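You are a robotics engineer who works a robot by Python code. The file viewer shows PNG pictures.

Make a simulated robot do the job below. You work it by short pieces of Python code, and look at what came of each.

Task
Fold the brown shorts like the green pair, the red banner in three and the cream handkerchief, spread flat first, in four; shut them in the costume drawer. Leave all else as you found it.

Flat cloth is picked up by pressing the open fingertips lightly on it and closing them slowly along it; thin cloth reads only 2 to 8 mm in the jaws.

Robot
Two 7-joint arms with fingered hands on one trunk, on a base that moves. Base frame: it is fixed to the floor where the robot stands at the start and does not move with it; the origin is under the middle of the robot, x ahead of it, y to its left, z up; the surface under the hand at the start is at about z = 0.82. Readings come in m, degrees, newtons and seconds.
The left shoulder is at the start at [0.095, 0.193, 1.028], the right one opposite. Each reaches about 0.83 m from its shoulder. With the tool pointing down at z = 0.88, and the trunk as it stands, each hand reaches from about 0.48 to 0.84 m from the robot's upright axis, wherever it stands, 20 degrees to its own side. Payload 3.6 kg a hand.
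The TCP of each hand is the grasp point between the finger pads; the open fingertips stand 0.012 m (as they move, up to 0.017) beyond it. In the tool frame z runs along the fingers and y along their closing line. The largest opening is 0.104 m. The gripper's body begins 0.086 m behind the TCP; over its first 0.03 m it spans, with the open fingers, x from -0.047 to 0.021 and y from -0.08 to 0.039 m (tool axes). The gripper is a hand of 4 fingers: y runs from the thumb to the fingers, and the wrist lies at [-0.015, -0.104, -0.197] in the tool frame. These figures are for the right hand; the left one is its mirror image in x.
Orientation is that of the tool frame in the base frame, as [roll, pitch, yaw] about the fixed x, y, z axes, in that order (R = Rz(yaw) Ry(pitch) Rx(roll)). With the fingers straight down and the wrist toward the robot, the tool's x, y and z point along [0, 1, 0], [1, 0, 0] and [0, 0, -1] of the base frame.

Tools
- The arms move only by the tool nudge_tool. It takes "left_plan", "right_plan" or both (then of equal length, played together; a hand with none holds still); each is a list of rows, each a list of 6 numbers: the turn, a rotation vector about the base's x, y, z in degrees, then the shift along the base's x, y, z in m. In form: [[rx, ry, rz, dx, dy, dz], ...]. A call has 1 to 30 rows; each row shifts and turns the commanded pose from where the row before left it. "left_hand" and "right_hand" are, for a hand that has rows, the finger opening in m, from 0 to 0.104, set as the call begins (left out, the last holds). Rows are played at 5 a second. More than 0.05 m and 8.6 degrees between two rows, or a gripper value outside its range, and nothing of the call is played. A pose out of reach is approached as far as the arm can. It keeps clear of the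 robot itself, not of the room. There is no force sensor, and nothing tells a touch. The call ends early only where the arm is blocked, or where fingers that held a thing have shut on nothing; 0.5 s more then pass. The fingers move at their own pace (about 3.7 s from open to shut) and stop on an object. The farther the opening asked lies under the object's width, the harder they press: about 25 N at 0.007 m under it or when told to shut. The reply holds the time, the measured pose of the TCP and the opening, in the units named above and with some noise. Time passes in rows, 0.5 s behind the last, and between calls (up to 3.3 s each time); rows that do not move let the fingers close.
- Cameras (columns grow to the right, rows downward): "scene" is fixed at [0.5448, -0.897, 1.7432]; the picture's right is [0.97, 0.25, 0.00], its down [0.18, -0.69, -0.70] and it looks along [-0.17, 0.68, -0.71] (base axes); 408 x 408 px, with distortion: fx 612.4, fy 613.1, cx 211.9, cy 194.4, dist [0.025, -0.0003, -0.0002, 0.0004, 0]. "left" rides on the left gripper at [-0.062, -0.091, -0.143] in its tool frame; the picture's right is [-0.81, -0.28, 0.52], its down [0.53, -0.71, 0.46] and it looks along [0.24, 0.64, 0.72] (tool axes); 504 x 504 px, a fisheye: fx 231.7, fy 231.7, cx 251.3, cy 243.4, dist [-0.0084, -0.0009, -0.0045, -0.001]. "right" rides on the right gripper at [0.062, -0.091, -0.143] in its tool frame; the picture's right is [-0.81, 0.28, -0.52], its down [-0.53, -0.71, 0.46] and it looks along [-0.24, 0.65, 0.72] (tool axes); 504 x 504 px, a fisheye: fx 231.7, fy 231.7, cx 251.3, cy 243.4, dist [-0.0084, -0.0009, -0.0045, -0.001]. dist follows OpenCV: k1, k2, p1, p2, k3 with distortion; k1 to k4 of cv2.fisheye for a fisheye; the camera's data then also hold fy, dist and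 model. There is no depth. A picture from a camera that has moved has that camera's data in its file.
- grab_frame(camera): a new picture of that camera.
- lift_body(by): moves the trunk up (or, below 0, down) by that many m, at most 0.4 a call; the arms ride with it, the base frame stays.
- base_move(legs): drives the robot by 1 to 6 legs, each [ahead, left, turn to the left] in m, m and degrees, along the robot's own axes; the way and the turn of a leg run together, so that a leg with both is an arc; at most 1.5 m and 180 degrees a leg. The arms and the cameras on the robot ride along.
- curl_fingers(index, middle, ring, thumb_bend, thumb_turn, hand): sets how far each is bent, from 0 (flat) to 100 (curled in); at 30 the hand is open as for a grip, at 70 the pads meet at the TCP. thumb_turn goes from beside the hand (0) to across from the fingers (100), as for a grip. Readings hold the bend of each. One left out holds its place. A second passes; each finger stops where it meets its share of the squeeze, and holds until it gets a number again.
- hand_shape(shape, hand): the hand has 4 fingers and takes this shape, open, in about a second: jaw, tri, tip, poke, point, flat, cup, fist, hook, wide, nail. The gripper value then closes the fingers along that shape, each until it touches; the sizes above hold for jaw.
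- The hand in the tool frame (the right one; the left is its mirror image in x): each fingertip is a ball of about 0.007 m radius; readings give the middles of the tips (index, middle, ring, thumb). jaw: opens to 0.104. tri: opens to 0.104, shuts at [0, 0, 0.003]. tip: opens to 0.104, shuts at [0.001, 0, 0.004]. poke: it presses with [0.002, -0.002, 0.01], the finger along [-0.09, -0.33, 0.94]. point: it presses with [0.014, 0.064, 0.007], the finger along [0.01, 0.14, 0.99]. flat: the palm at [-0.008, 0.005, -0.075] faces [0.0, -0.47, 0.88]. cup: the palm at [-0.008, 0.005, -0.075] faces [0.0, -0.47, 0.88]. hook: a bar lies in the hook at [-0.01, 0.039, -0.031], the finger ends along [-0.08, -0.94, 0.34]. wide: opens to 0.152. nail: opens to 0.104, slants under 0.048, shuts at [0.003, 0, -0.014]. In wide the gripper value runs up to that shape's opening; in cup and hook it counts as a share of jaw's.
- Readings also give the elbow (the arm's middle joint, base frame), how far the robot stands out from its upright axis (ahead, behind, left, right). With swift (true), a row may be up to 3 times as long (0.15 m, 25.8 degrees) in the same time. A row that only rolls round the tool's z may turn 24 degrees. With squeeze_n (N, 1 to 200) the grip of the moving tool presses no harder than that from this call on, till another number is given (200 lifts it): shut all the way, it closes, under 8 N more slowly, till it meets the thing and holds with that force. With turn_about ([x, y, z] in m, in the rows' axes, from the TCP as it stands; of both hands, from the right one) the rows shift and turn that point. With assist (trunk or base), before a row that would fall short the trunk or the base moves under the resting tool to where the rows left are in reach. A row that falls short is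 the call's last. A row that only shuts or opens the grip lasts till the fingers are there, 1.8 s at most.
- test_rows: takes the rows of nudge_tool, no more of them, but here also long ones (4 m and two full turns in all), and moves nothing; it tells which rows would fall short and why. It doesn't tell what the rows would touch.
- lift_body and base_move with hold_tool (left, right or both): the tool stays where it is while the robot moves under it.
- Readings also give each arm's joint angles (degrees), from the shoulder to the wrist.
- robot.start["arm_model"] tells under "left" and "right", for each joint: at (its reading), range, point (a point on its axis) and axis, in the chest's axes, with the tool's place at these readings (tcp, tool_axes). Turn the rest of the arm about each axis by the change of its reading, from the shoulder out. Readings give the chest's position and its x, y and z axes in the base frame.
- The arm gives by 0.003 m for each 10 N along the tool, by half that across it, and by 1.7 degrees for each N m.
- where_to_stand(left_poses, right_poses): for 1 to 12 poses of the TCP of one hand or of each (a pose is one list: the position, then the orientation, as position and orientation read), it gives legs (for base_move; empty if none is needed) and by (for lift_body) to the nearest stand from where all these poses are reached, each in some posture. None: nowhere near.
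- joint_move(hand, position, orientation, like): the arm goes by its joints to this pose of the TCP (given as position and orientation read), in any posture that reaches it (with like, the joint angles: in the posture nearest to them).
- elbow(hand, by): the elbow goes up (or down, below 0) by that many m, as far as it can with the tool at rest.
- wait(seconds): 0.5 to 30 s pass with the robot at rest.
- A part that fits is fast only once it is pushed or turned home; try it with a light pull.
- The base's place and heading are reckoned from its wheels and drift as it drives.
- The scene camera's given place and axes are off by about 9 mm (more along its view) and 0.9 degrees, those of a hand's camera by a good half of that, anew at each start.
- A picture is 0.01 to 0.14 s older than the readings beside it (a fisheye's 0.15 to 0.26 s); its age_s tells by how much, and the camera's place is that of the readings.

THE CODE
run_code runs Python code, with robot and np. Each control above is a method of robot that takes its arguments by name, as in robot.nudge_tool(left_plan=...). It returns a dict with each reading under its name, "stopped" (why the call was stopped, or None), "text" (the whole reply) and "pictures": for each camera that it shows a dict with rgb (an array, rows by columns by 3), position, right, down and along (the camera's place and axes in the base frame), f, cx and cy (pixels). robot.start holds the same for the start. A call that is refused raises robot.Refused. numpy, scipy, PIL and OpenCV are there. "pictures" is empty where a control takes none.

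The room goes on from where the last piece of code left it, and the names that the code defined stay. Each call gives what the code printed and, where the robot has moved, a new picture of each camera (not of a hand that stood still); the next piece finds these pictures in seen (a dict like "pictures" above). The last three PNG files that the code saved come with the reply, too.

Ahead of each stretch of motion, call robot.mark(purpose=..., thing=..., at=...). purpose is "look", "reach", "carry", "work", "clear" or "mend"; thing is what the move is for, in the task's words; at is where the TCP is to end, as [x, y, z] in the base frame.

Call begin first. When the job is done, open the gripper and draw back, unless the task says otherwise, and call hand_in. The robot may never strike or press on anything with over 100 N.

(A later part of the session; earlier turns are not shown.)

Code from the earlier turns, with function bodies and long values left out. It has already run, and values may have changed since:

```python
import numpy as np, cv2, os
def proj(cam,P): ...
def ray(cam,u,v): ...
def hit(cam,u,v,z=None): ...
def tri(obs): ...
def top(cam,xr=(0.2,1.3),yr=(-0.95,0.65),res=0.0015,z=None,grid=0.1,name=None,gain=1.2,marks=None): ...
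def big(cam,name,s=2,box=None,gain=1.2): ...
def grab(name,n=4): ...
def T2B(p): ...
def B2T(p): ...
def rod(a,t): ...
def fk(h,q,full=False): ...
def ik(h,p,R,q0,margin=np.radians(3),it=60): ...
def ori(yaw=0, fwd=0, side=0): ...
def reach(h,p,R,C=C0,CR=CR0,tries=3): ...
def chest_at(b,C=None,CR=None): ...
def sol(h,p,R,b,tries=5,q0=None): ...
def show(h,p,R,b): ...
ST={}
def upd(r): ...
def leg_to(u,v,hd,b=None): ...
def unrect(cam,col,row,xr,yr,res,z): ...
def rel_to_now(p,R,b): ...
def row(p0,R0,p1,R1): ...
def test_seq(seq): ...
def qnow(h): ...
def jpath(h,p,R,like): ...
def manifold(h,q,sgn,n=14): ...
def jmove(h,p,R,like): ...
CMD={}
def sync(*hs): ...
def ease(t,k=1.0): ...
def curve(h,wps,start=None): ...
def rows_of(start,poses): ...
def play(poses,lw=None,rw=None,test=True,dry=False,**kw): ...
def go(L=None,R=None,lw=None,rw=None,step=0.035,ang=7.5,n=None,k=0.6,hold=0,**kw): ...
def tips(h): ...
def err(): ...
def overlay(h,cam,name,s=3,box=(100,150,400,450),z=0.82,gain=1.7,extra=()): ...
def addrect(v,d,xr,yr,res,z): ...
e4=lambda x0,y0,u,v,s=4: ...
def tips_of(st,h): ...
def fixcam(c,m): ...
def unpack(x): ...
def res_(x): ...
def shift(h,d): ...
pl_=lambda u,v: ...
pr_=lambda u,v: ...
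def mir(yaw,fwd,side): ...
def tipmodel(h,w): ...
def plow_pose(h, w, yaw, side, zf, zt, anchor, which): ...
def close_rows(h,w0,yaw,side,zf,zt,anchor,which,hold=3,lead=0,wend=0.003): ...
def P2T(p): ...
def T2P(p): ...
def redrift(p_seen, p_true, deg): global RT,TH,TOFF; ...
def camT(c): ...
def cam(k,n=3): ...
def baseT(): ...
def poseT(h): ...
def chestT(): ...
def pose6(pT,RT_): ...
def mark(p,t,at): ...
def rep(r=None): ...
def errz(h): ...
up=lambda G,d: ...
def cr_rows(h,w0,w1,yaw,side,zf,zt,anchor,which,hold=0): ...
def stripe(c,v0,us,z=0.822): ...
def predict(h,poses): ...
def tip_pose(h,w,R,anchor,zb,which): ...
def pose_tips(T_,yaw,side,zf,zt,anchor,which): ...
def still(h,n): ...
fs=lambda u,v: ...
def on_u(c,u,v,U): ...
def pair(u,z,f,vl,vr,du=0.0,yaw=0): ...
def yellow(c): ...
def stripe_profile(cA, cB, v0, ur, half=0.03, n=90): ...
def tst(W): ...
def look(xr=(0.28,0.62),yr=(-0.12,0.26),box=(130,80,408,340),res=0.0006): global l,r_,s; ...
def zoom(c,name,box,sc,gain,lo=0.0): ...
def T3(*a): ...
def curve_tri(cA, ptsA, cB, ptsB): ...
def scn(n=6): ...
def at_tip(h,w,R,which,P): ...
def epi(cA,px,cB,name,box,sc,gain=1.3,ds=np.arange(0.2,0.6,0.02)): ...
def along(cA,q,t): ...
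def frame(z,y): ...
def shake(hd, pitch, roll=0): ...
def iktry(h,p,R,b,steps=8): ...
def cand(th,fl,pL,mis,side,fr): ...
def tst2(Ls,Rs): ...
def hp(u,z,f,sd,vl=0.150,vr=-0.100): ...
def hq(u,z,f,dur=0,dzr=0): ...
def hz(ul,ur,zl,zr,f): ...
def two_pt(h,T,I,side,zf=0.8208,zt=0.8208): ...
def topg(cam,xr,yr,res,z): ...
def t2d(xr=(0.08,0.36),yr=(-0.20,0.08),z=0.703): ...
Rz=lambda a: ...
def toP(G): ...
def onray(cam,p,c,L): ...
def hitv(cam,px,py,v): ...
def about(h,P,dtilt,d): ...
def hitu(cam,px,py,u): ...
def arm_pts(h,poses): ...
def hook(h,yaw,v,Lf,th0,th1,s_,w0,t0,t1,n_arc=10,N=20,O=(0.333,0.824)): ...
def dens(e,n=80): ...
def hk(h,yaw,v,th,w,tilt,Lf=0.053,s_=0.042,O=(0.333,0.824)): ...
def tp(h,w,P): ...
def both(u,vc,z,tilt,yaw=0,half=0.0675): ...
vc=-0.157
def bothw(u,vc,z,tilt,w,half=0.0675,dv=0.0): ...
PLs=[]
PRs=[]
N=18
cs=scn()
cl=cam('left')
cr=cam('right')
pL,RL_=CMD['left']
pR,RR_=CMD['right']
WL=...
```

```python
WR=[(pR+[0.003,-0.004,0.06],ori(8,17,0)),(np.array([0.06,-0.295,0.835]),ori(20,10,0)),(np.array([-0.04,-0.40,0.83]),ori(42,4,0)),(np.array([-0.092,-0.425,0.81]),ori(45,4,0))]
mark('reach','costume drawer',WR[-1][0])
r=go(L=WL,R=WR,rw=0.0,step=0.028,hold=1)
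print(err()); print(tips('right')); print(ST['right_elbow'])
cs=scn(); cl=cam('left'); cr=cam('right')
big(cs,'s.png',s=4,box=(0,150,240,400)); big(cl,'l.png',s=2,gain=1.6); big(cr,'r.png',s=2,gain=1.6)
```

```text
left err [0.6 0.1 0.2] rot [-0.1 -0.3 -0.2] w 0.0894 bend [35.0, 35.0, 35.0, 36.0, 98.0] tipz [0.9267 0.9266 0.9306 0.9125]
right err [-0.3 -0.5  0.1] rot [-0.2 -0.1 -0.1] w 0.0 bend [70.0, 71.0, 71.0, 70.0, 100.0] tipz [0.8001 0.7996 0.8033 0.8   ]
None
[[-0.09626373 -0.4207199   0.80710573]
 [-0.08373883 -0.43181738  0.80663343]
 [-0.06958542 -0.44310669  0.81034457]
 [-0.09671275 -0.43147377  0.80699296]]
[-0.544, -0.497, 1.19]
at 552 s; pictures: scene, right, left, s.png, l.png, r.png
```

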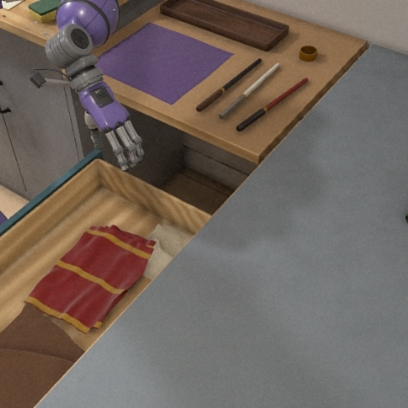

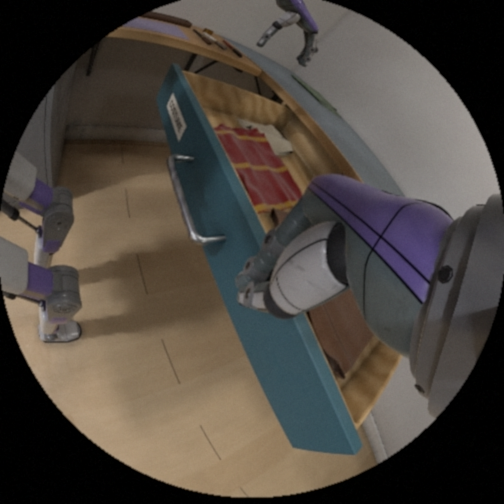

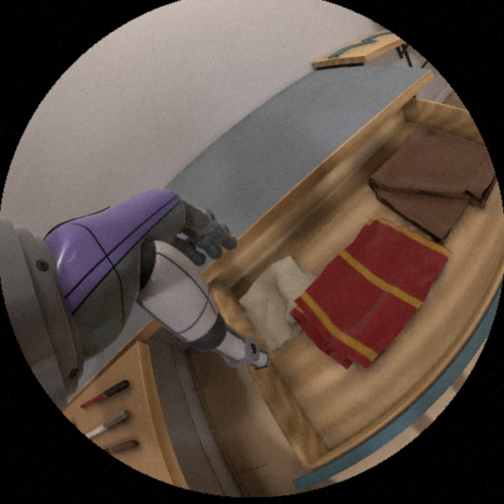

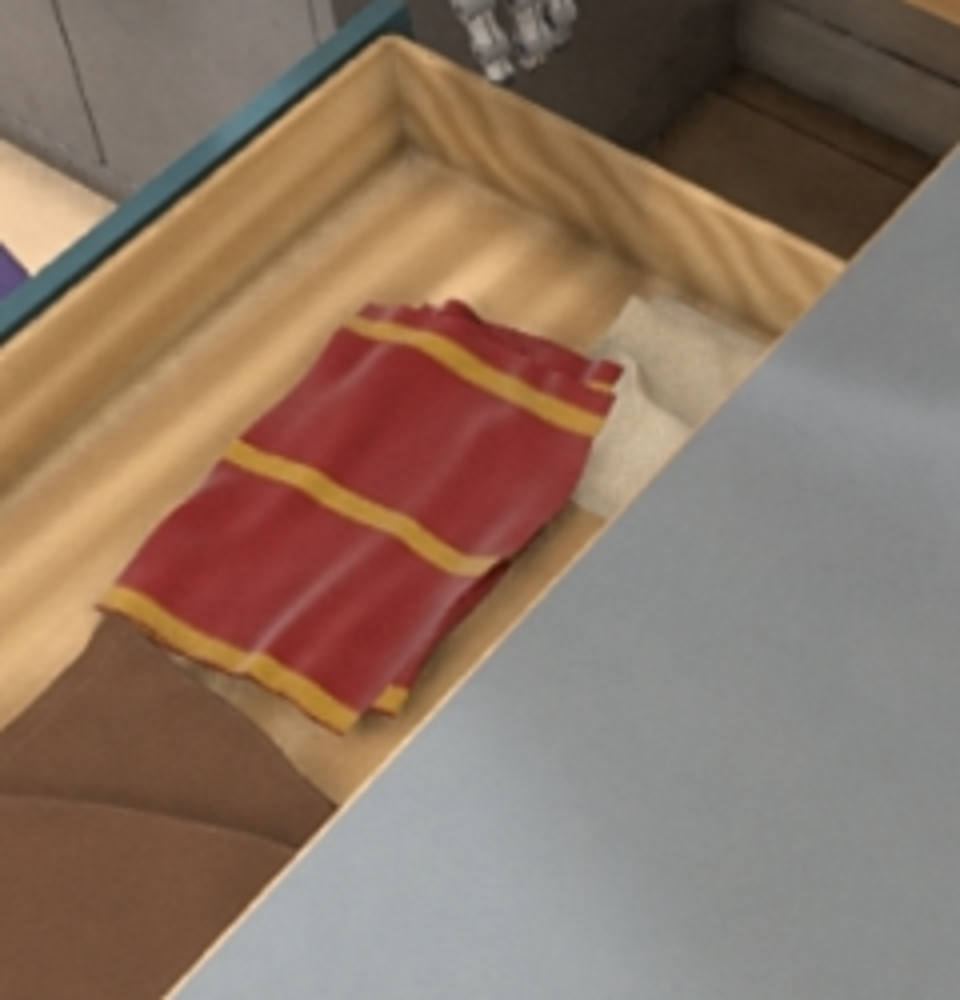

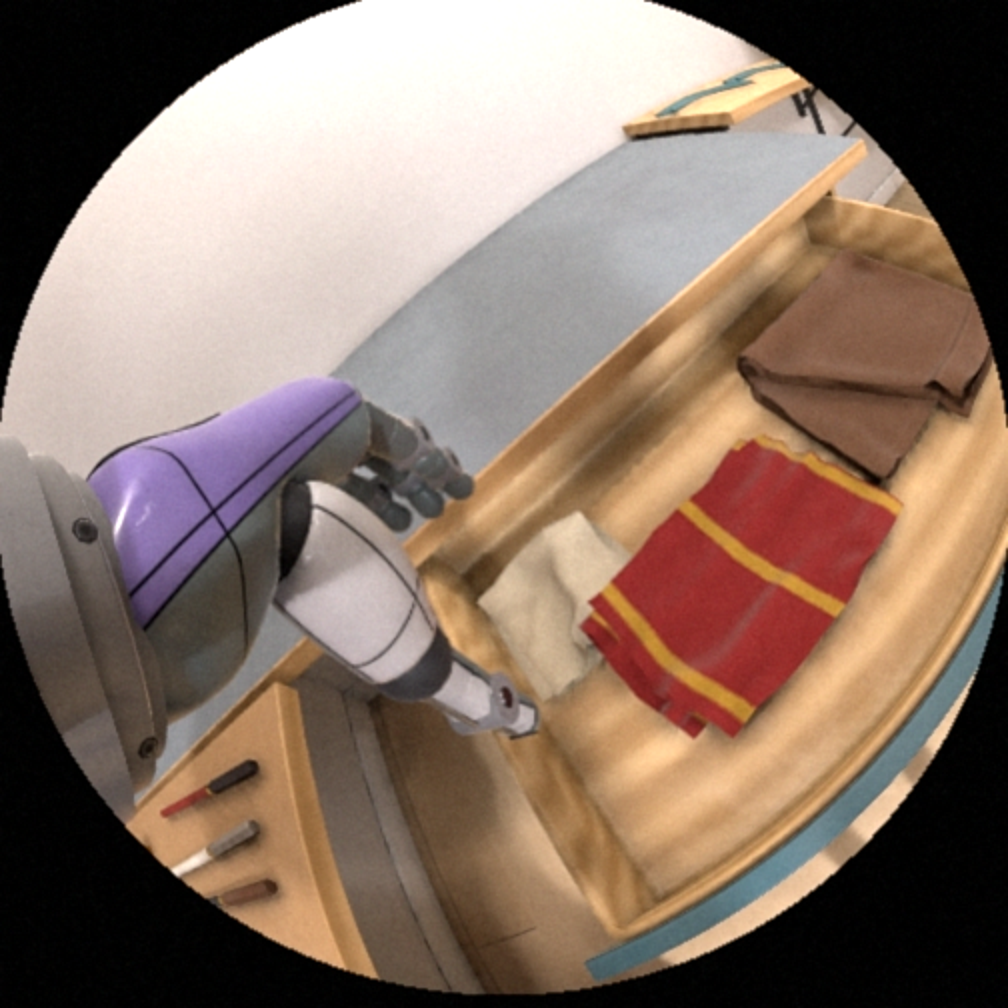

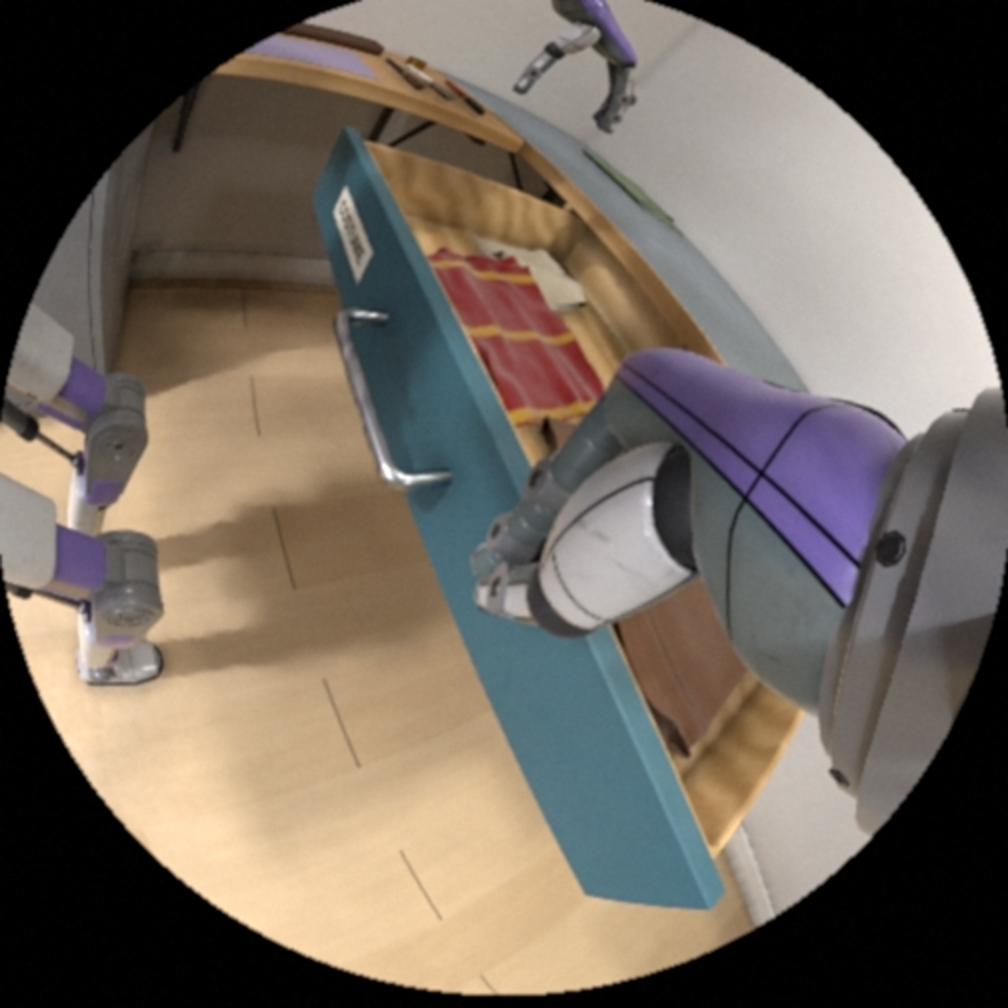

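```python
cl=cam('left',6)
top(cl,xr=(-0.07,0.39),yr=(-0.66,0.1),res=0.0006,z=0.703,grid=0.05,name='t.png',gain=1.7)
zoom(cl,'l.png',(220,200,470,400),4,1.9)
print('panel outer top edge',[hit(cr,x/2,y/2,0.778).round(3) for x,y in [(347,130),(440,340),(500,460),(640,755),(710,908)]])
print('panel inner top edge',[hit(cr,x/2,y/2,0.778).round(3) for x,y in [(357,131),(520,445),(660,735),(724,893)]])
print('table edge',[hit(cl,x/2,y/2,0.8212).round(3) for x,y in [(290,655),(500,460),(700,270),(862,142)]])
```

```text
panel outer top edge [array([-0.03 ,  0.098,  0.778]), array([-0.042, -0.274,  0.778]), array([-0.04 , -0.362,  0.778]), array([-0.039, -0.533,  0.778]), array([-0.039, -0.653,  0.778])]
panel inner top edge [array([-0.016,  0.104,  0.778]), array([-0.02 , -0.354,  0.778]), array([-0.019, -0.533,  0.778]), array([-0.023, -0.655,  0.778])]
table edge [array([0.328, 0.221, 0.821]), array([ 0.322, -0.061,  0.821]), array([ 0.331, -0.335,  0.821]), array([ 0.31 , -0.757,  0.821])]
at 552 s; pictures: t.png, l.png
```

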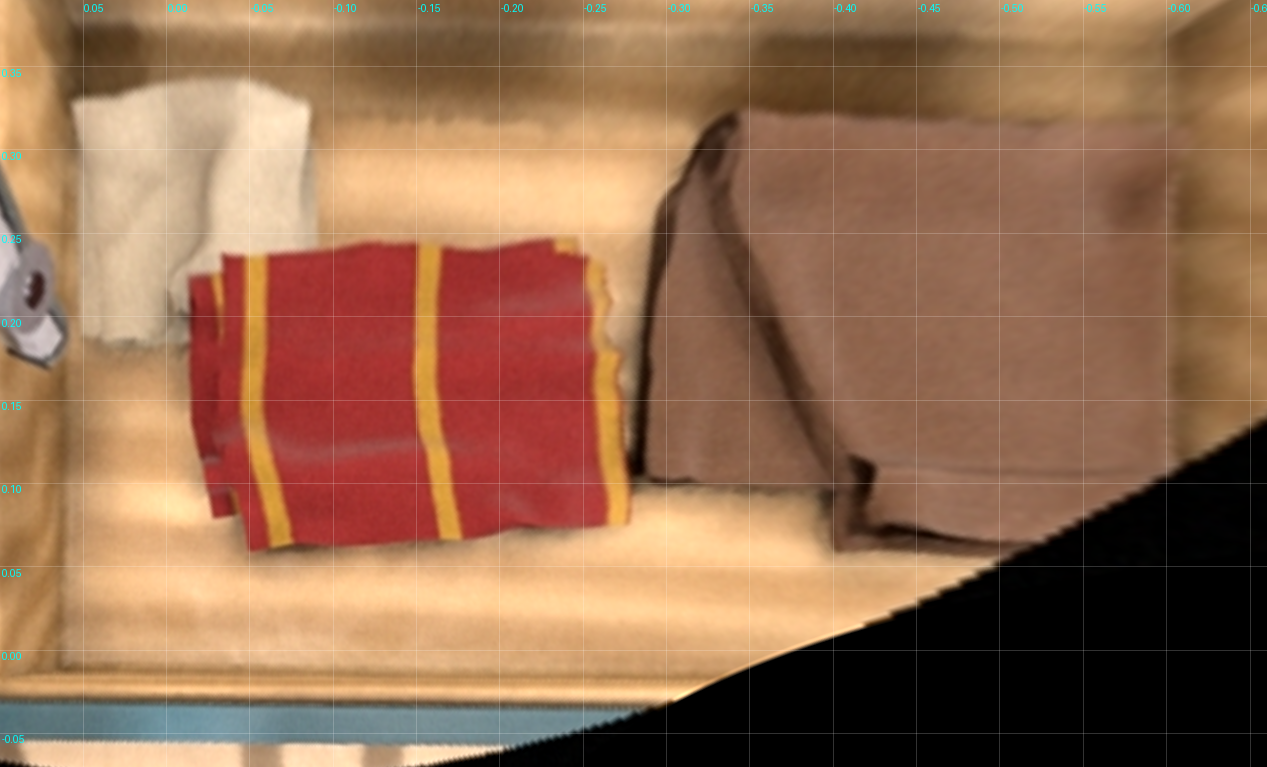

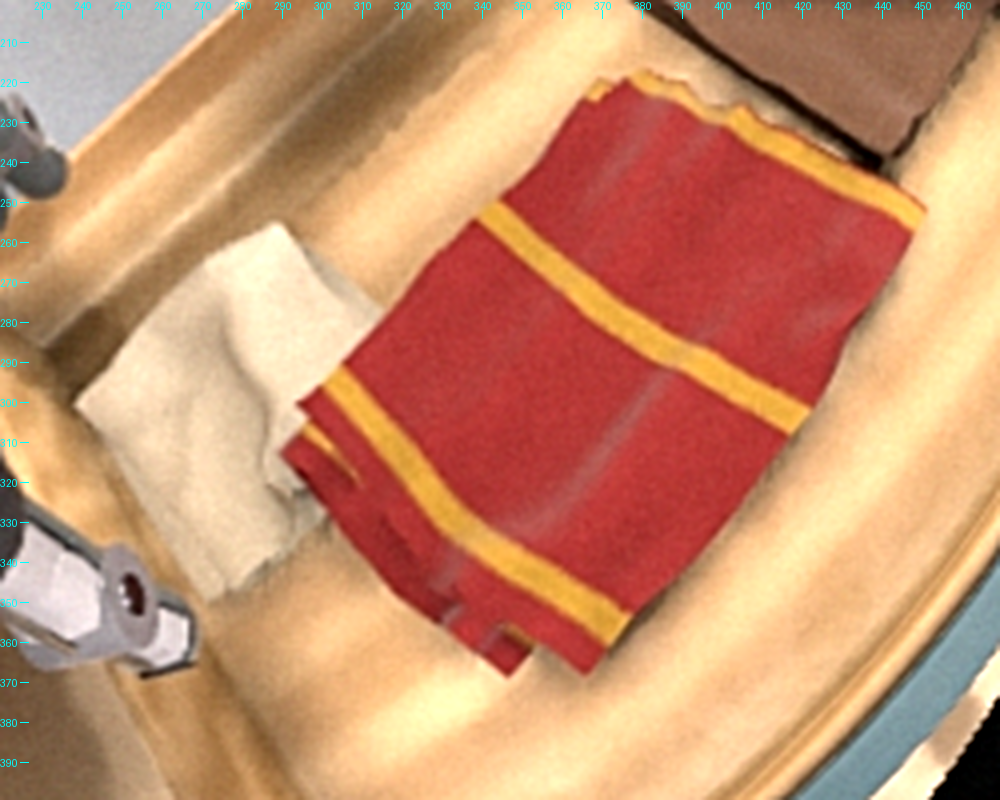

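```python
v=-0.425
WP=[(np.array([-0.09,v,0.772]),ori(45,5,0)),(np.array([-0.055,v,0.753]),ori(42,9,0)),(np.array([0.03,v,0.752]),ori(30,22,0)),(np.array([0.12,v,0.752]),ori(17,36,0)),(np.array([0.20,v,0.752]),ori(7,47,0)),(np.array([0.278,v,0.752]),ori(0,54,0))]
print(tp('right',0,WP[-1]),predict('right',WP))
cv=curve('right',WP)
for f in np.linspace(0,0.35,8):
    P=cv(f); t=tp('right',0,P); print(P[0].round(3),t[:,0].max(),t[:,2].min())
go(R=WP,step=0.02,dry=True)
```

```text
[[ 0.286 -0.419  0.756]
 [ 0.286 -0.436  0.755]
 [ 0.283 -0.452  0.758]
 [ 0.276 -0.425  0.744]] (np.float64(0.733), np.float64(0.923), array([ 80.,  44., -99.,  75., -61., -57., 143.]))
[-0.092 -0.425  0.81 ] -0.067 0.806
[-0.091 -0.425  0.78 ] -0.066 0.776
[-0.082 -0.425  0.763] -0.058 0.759
[-0.058 -0.425  0.753] -0.033 0.749
[-0.038 -0.425  0.753] -0.015 0.748
[-0.019 -0.425  0.752] 0.003 0.747
[-0.001 -0.425  0.752] 0.021 0.747
[ 0.017 -0.425  0.752] 0.038 0.746
N 25
TEST: every row is in reach
right fingertips at the last pose, as now bent (base frame): [[0.11, -0.504, 0.751], [0.104, -0.52, 0.752], [0.096, -0.535, 0.756], [0.102, -0.508, 0.744]]
at 552 s; pictures: scene
```

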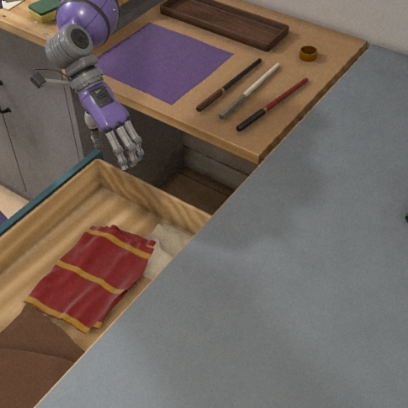

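```python
mark('work','costume drawer',WP[-1][0])
r=go(R=WP,step=0.017)
print(err()); print(tips('right')); print(ST['right_elbow'])
cs=scn(); cl=cam('left'); cr=cam('right')
big(cs,'s.png',s=2); big(cl,'l.png',s=2,gain=1.6); big(cr,'r.png',s=2,gain=1.6)
```

```text
left err [ 0.  -0.   0.4] rot [-0.3  0.1 -0.1] w 0.0894 bend [35.0, 35.0, 35.0, 36.0, 98.0] tipz [0.9267 0.9265 0.9304 0.913 ]
right err [-0.9 -0.5  0.2] rot [-0.2 -0.   0.1] w 0.0 bend [70.0, 72.0, 71.0, 69.0, 100.0] tipz [0.7437 0.7433 0.7484 0.7365]
None
[[ 0.27970635 -0.41925126  0.75065772]
 [ 0.27908379 -0.43735363  0.75033092]
 [ 0.2797549  -0.45253504  0.75535431]
 [ 0.27398826 -0.42678637  0.7434761 ]]
[-0.297, -0.48, 0.996]
at 558 s; pictures: scene, right, s.png, l.png, r.png
```

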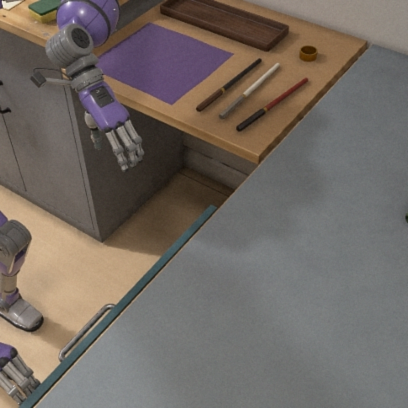

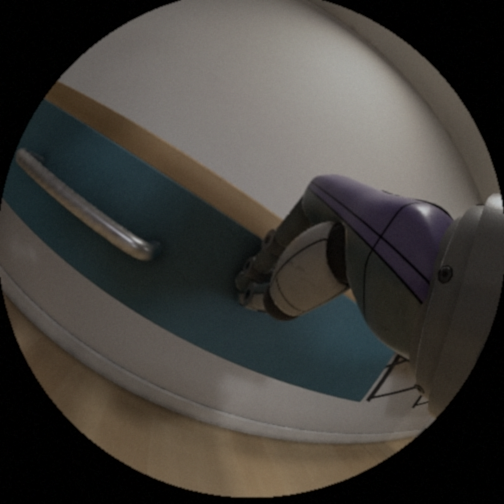

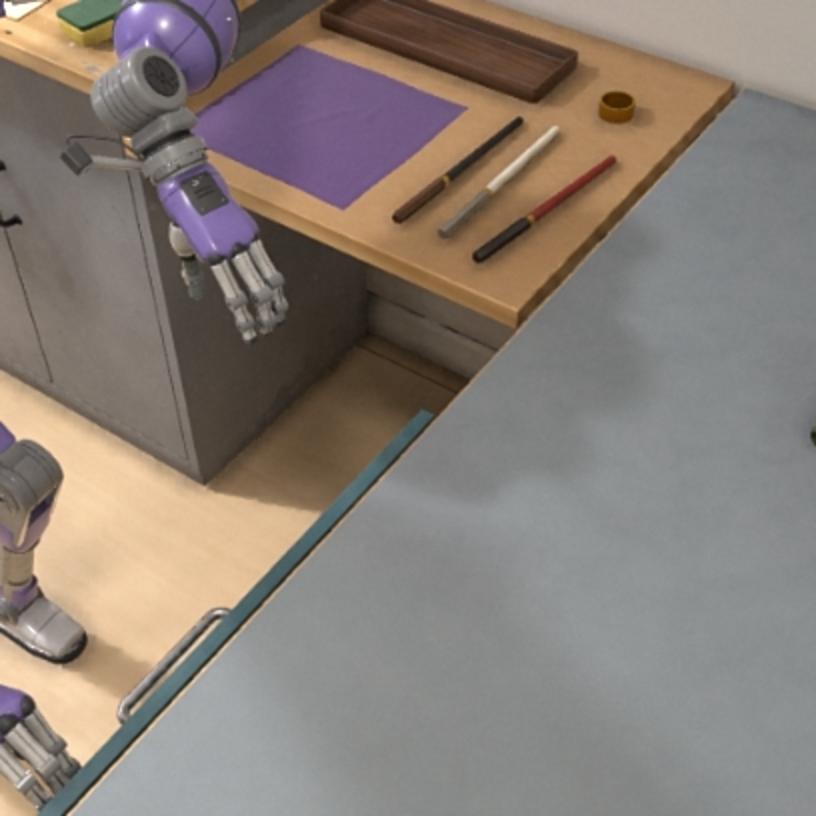

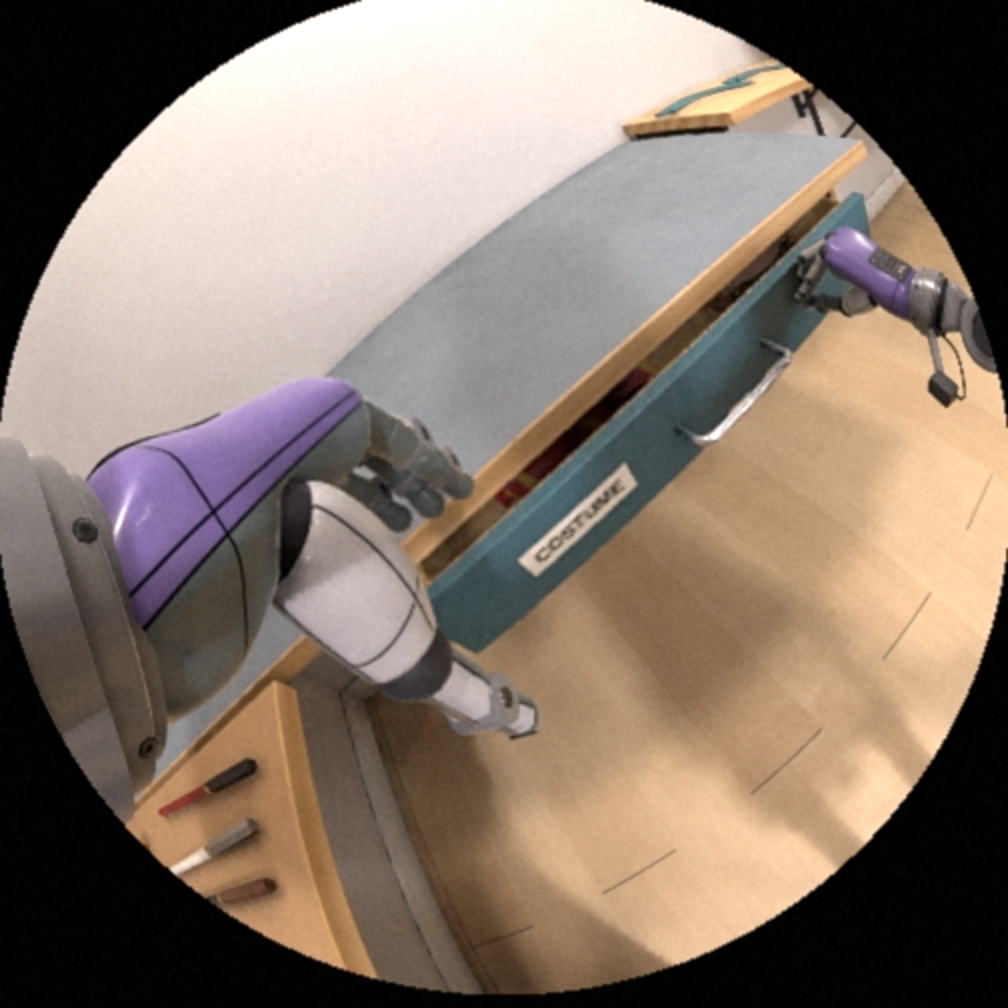

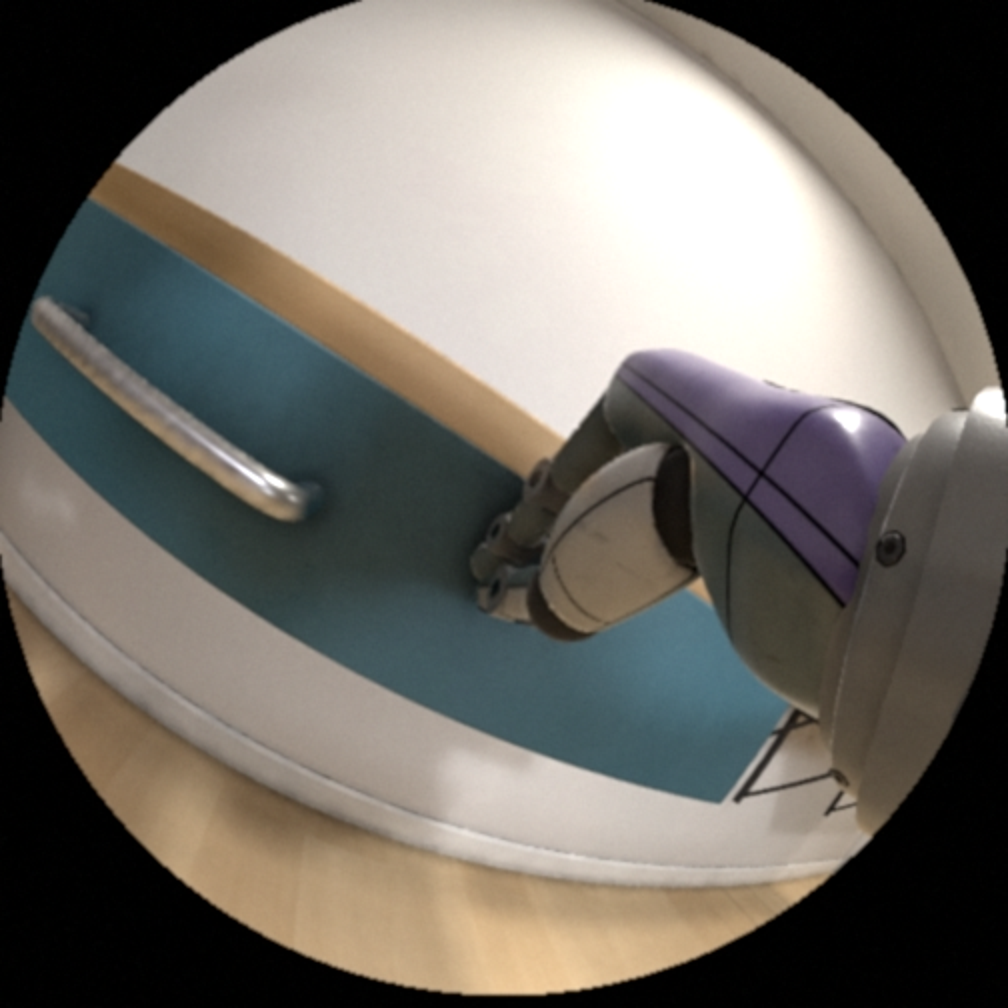

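```python
from PIL import Image
s0=robot.start['pictures']['scene']['rgb']
def side(a,b,box,sc,name):
    ims=[Image.fromarray(np.clip(np.array(x,float)*1.3,0,255).astype('uint8')).crop(box).resize(((box[2]-box[0])*sc,(box[3]-box[1])*sc),Image.BICUBIC) for x in (a,b)]
    W_=Image.new('RGB',(ims[0].width*2+10,ims[0].height)); W_.paste(ims[0],(0,0)); W_.paste(ims[1],(ims[0].width+10,0)); W_.save(name)
side(s0,cs['rgb'],(40,290,140,390),6,'c.png')
side(s0,cs['rgb'],(0,0,408,408),2,'d.png')
print(hit(cs,108,304,0.733),hit(cs,60,357,0.733))
```

```text
[ 0.25449749 -0.2029063   0.733     ] [ 0.25850615 -0.34103139  0.733     ]
at 558 s; pictures: c.png, d.png
```

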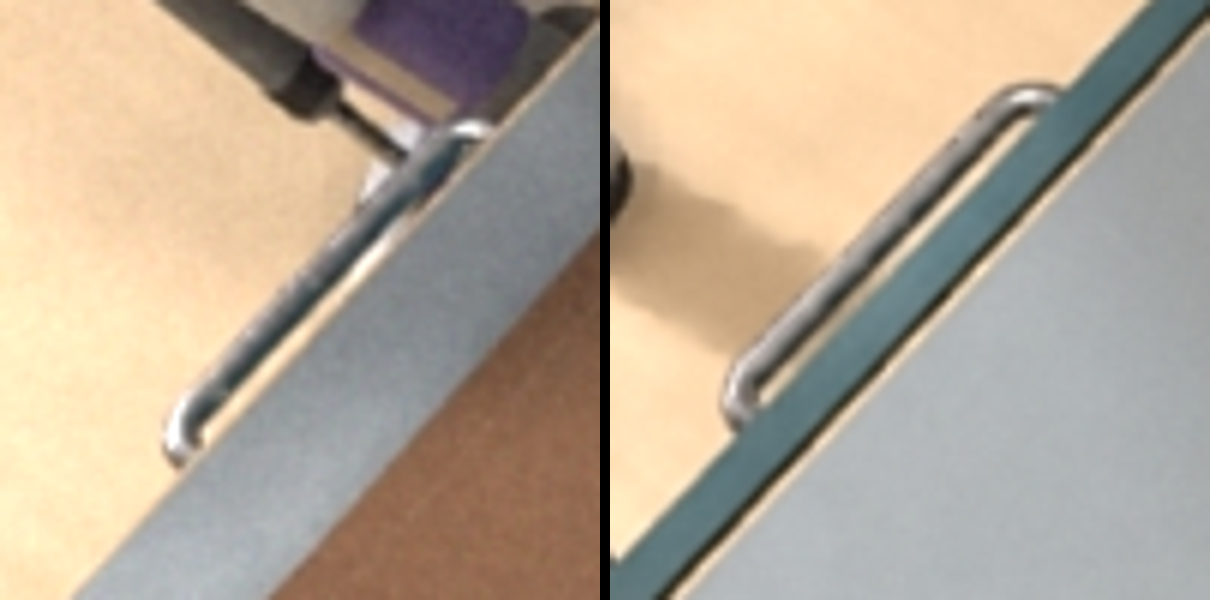

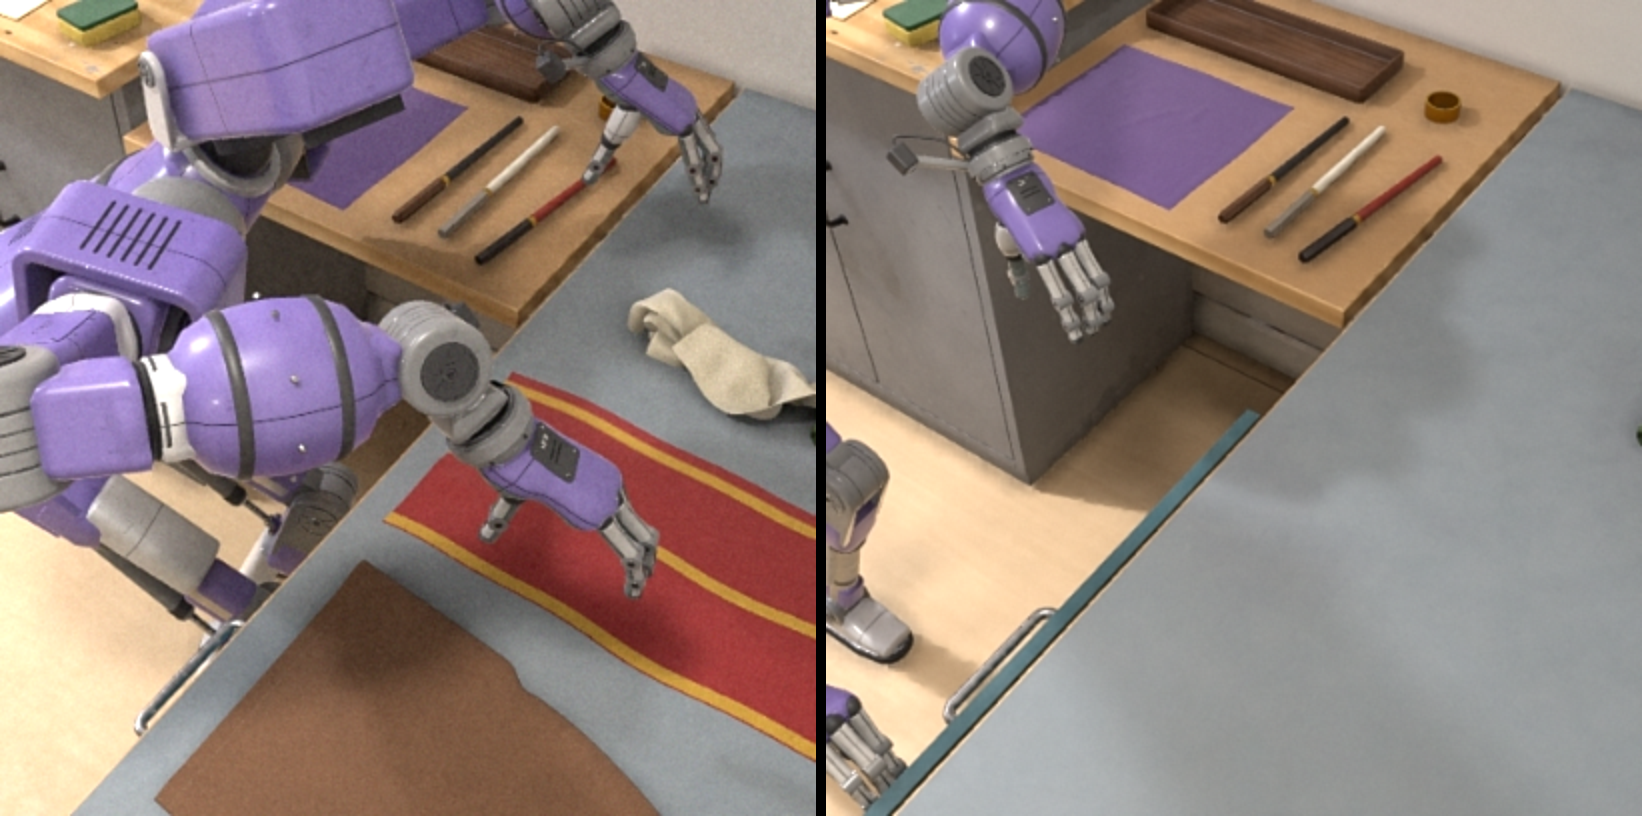

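```python
a=hit(cs,40+178/6,290+435/6,0.733); b=hit(cs,40+127/6,290+398/6,0.733); d=a-b; print(d)
a=hit(cs,40+462/6,290+128/6,0.733); b=hit(cs,40+416/6,290+93/6,0.733); print(a-b)
rem=float(d[0])
p0,R0=CMD['right']
G=(p0+[rem+0.001,0,0],ori(0,55,0))
mark('work','costume drawer',G[0])
go(R=[G],step=0.006,hold=1)
print(err()); print(tips('right'))
cs=scn(); cl=cam('left')
side(s0,cs['rgb'],(40,290,140,390),6,'c.png'); big(cl,'l.png',s=2,gain=1.6)
```

```text
[ 0.02180795 -0.00041236  0.        ]
[ 0.02147637 -0.00189335  0.        ]
left err [-0.2 -0.1  0.4] rot [-0.3  0.1 -0.1] w 0.0894 bend [35.0, 35.0, 35.0, 36.0, 98.0] tipz [0.9267 0.9265 0.9304 0.913 ]
right err [-1.3 -0.4  0.4] rot [-0.2 -0.2  0.1] w 0.0 bend [70.0, 72.0, 71.0, 69.0, 100.0] tipz [0.7437 0.7436 0.7486 0.7366]
None
[[ 0.30166108 -0.41762559  0.75074974]
 [ 0.30152425 -0.4373266   0.75057216]
 [ 0.30209113 -0.45250815  0.75560796]
 [ 0.29657262 -0.42675946  0.74361251]]
at 560 s; pictures: scene, right, c.png, l.png
```

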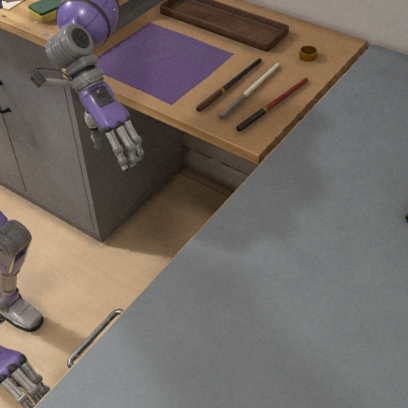

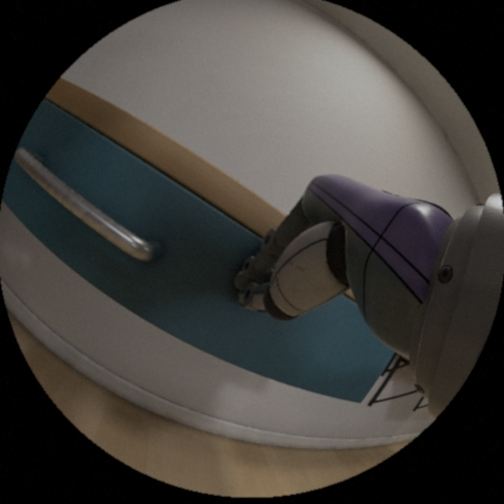

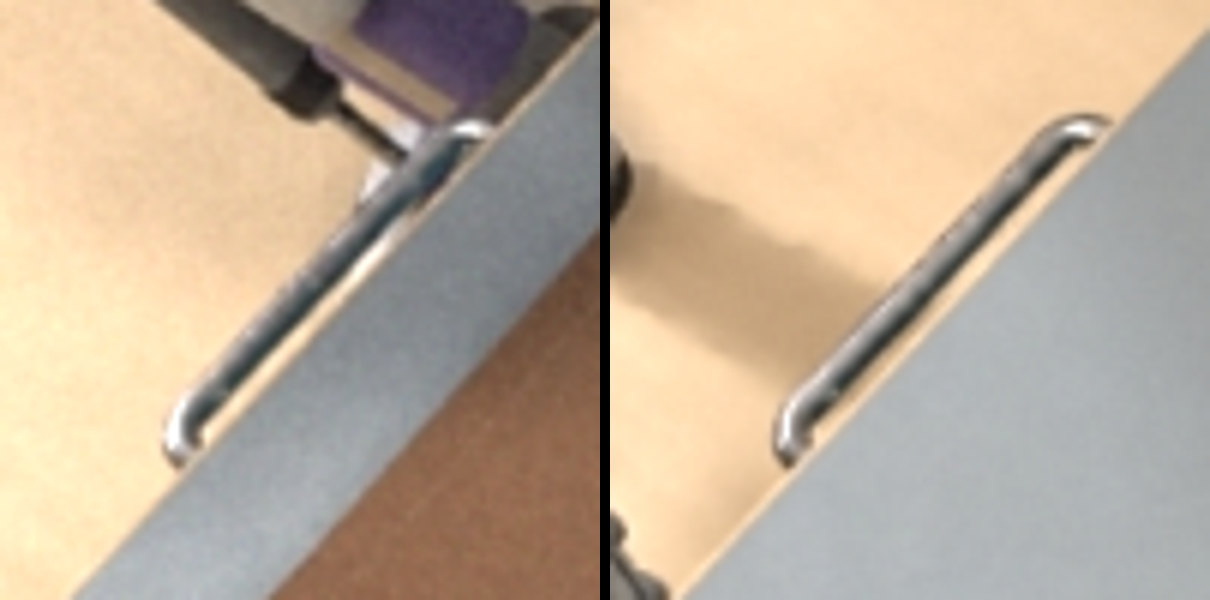

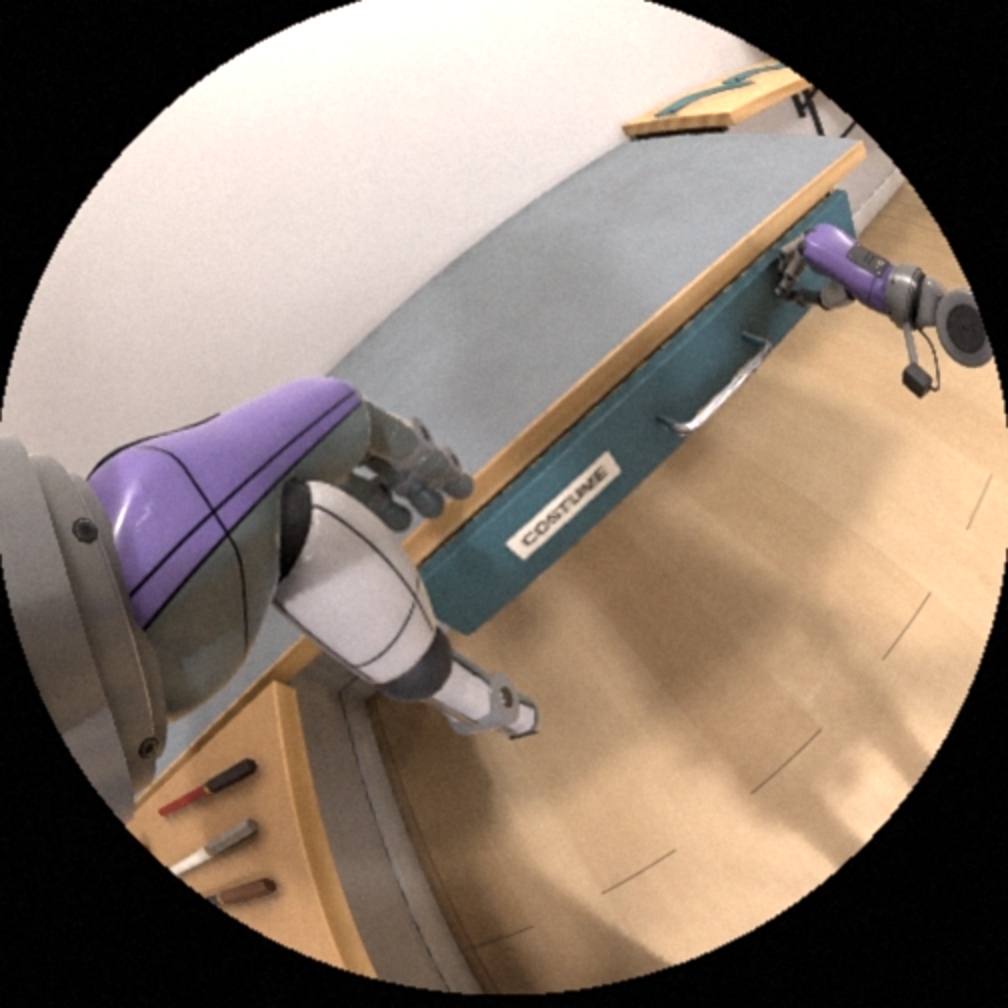

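```python
p0,R0=CMD['right']
WB=[(p0+[-0.06,0,0.008],ori(0,50,0)),(np.array([0.15,-0.41,0.84]),ori(5,25,0))]
mark('clear','costume drawer',WB[-1][0])
go(R=WB,rw=0.09,step=0.016,k=0.3,hold=2)
print(err())
cs=scn(); cl=cam('left'); cr=cam('right')
side(s0,cs['rgb'],(40,290,140,390),6,'c.png'); side(s0,cs['rgb'],(0,0,408,408),2,'d.png'); big(cr,'r.png',s=2,gain=1.6)
```

```text
left err [0.1 0.  0.1] rot [-0.3  0.1 -0.1] w 0.0894 bend [35.0, 35.0, 35.0, 36.0, 98.0] tipz [0.9264 0.9262 0.9301 0.9127]
right err [-0.7 -0.3  0. ] rot [-0.3 -0.  -0.2] w 0.0914 bend [36.0, 35.0, 35.0, 37.0, 98.0] tipz [0.848  0.8503 0.8554 0.8078]
None
at 563 s; pictures: scene, right, c.png, d.png, r.png
```

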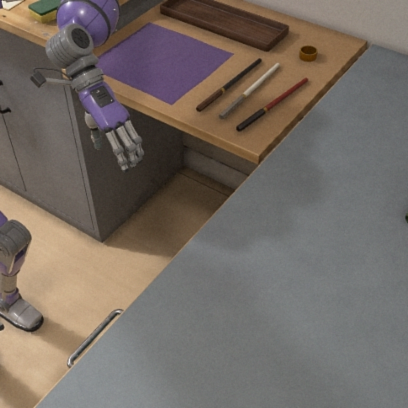

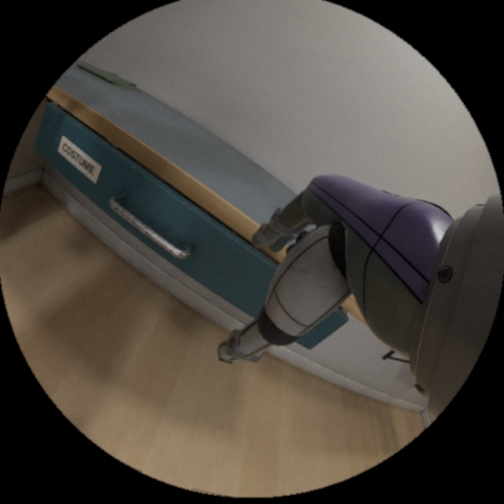

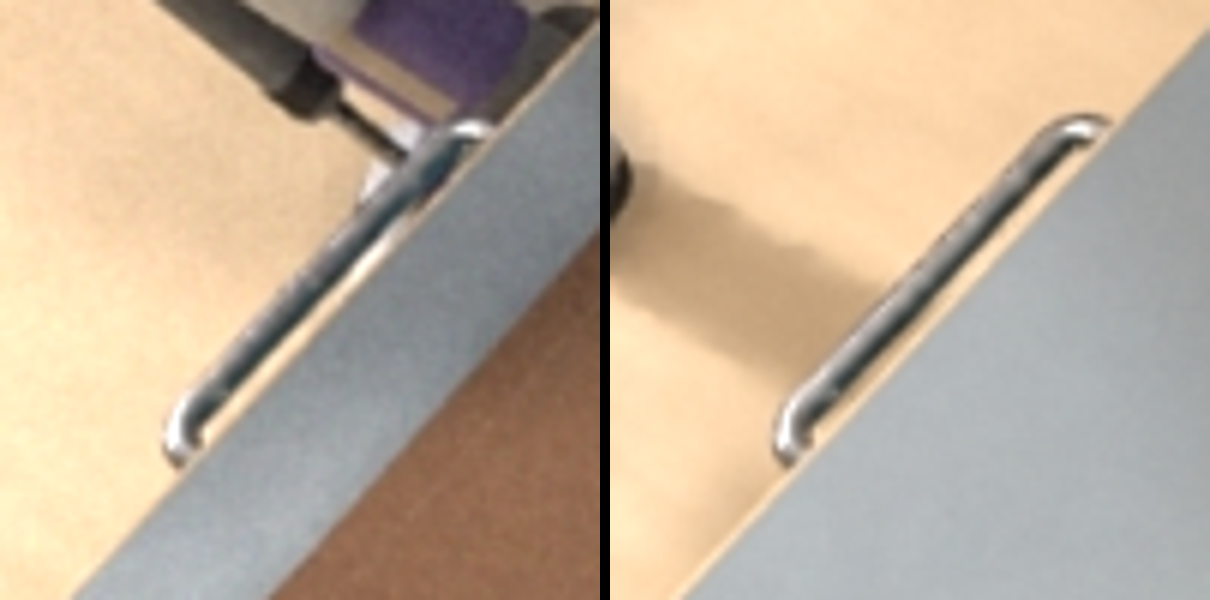

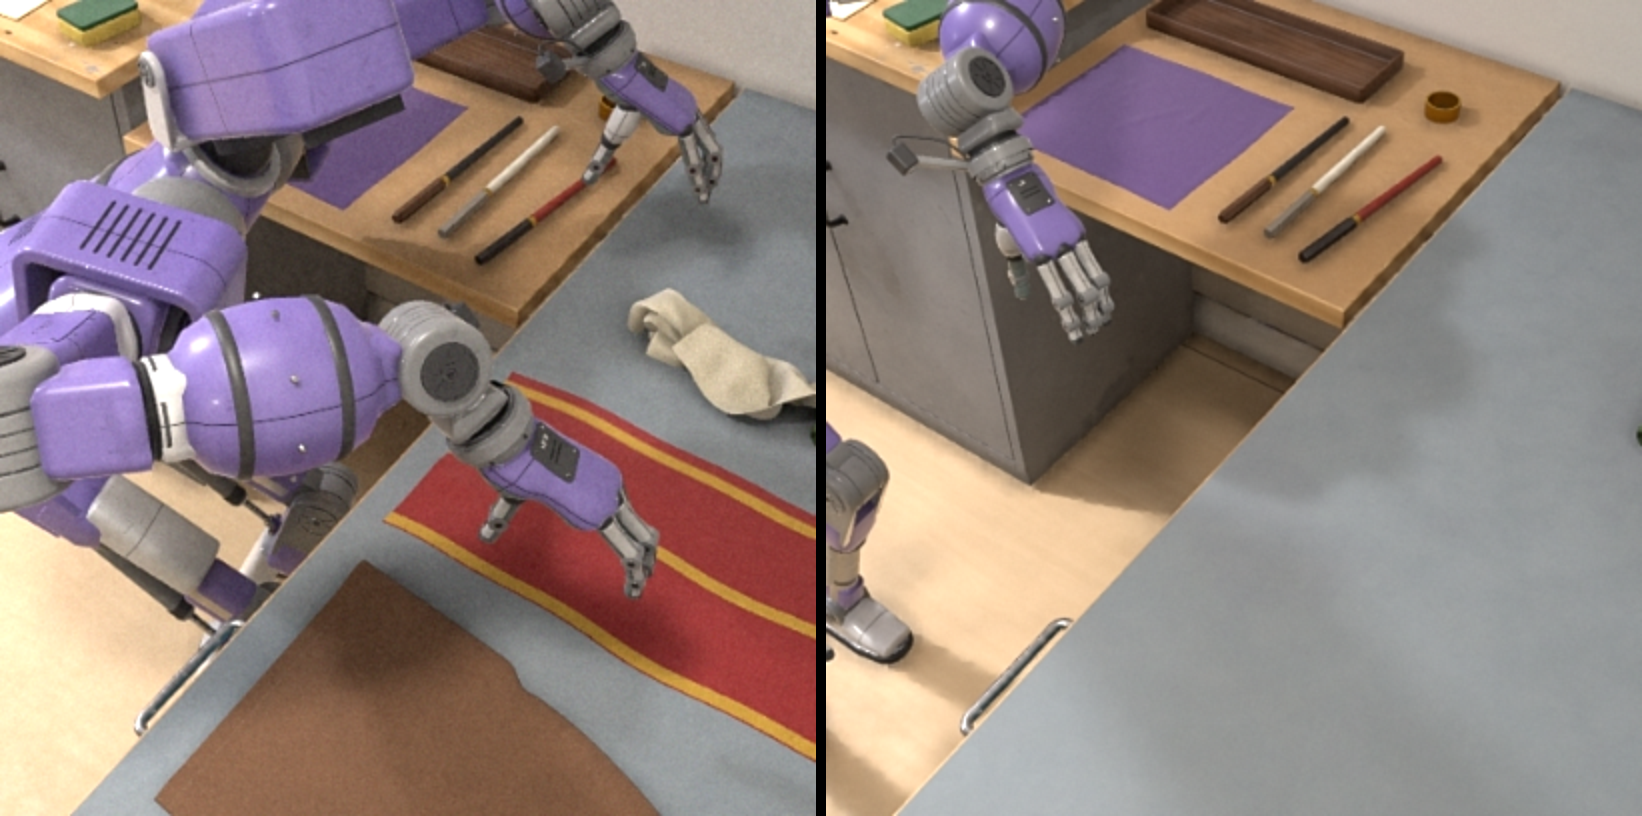

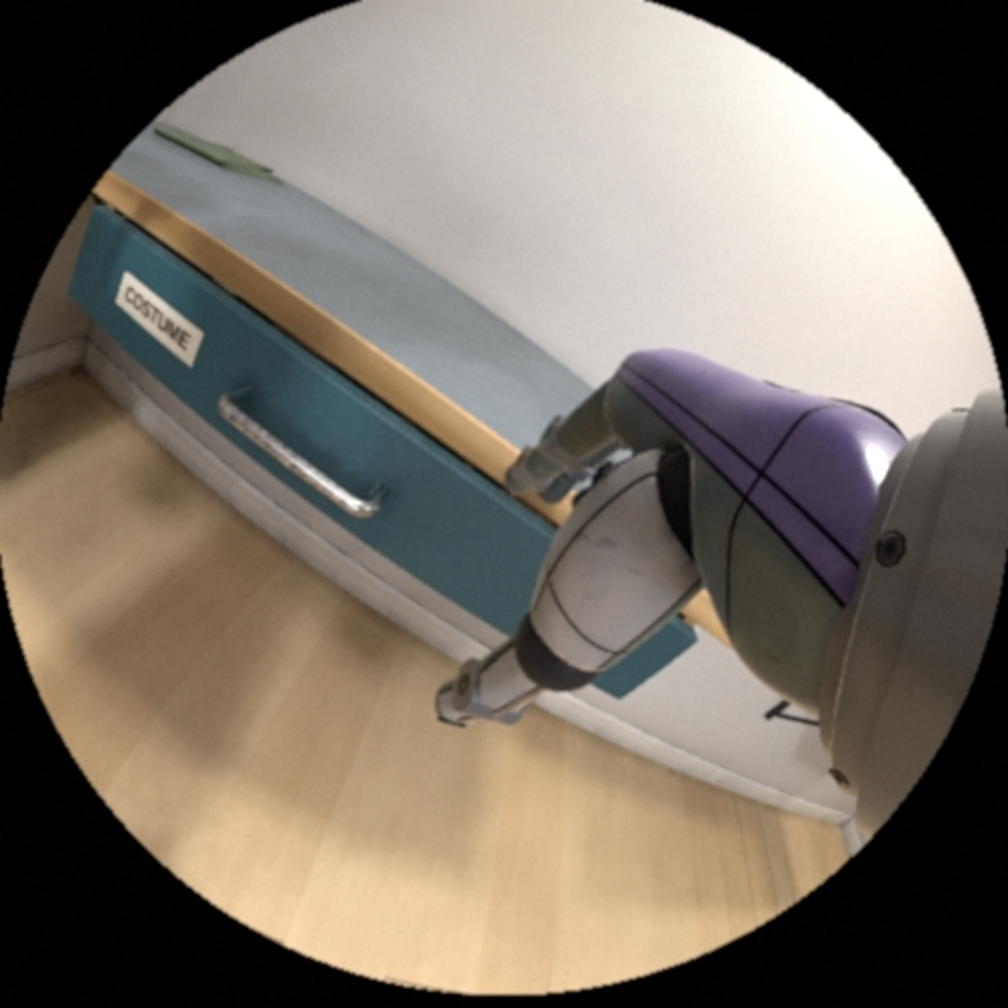

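Request:
hand_in()

```text
Handed in.
```

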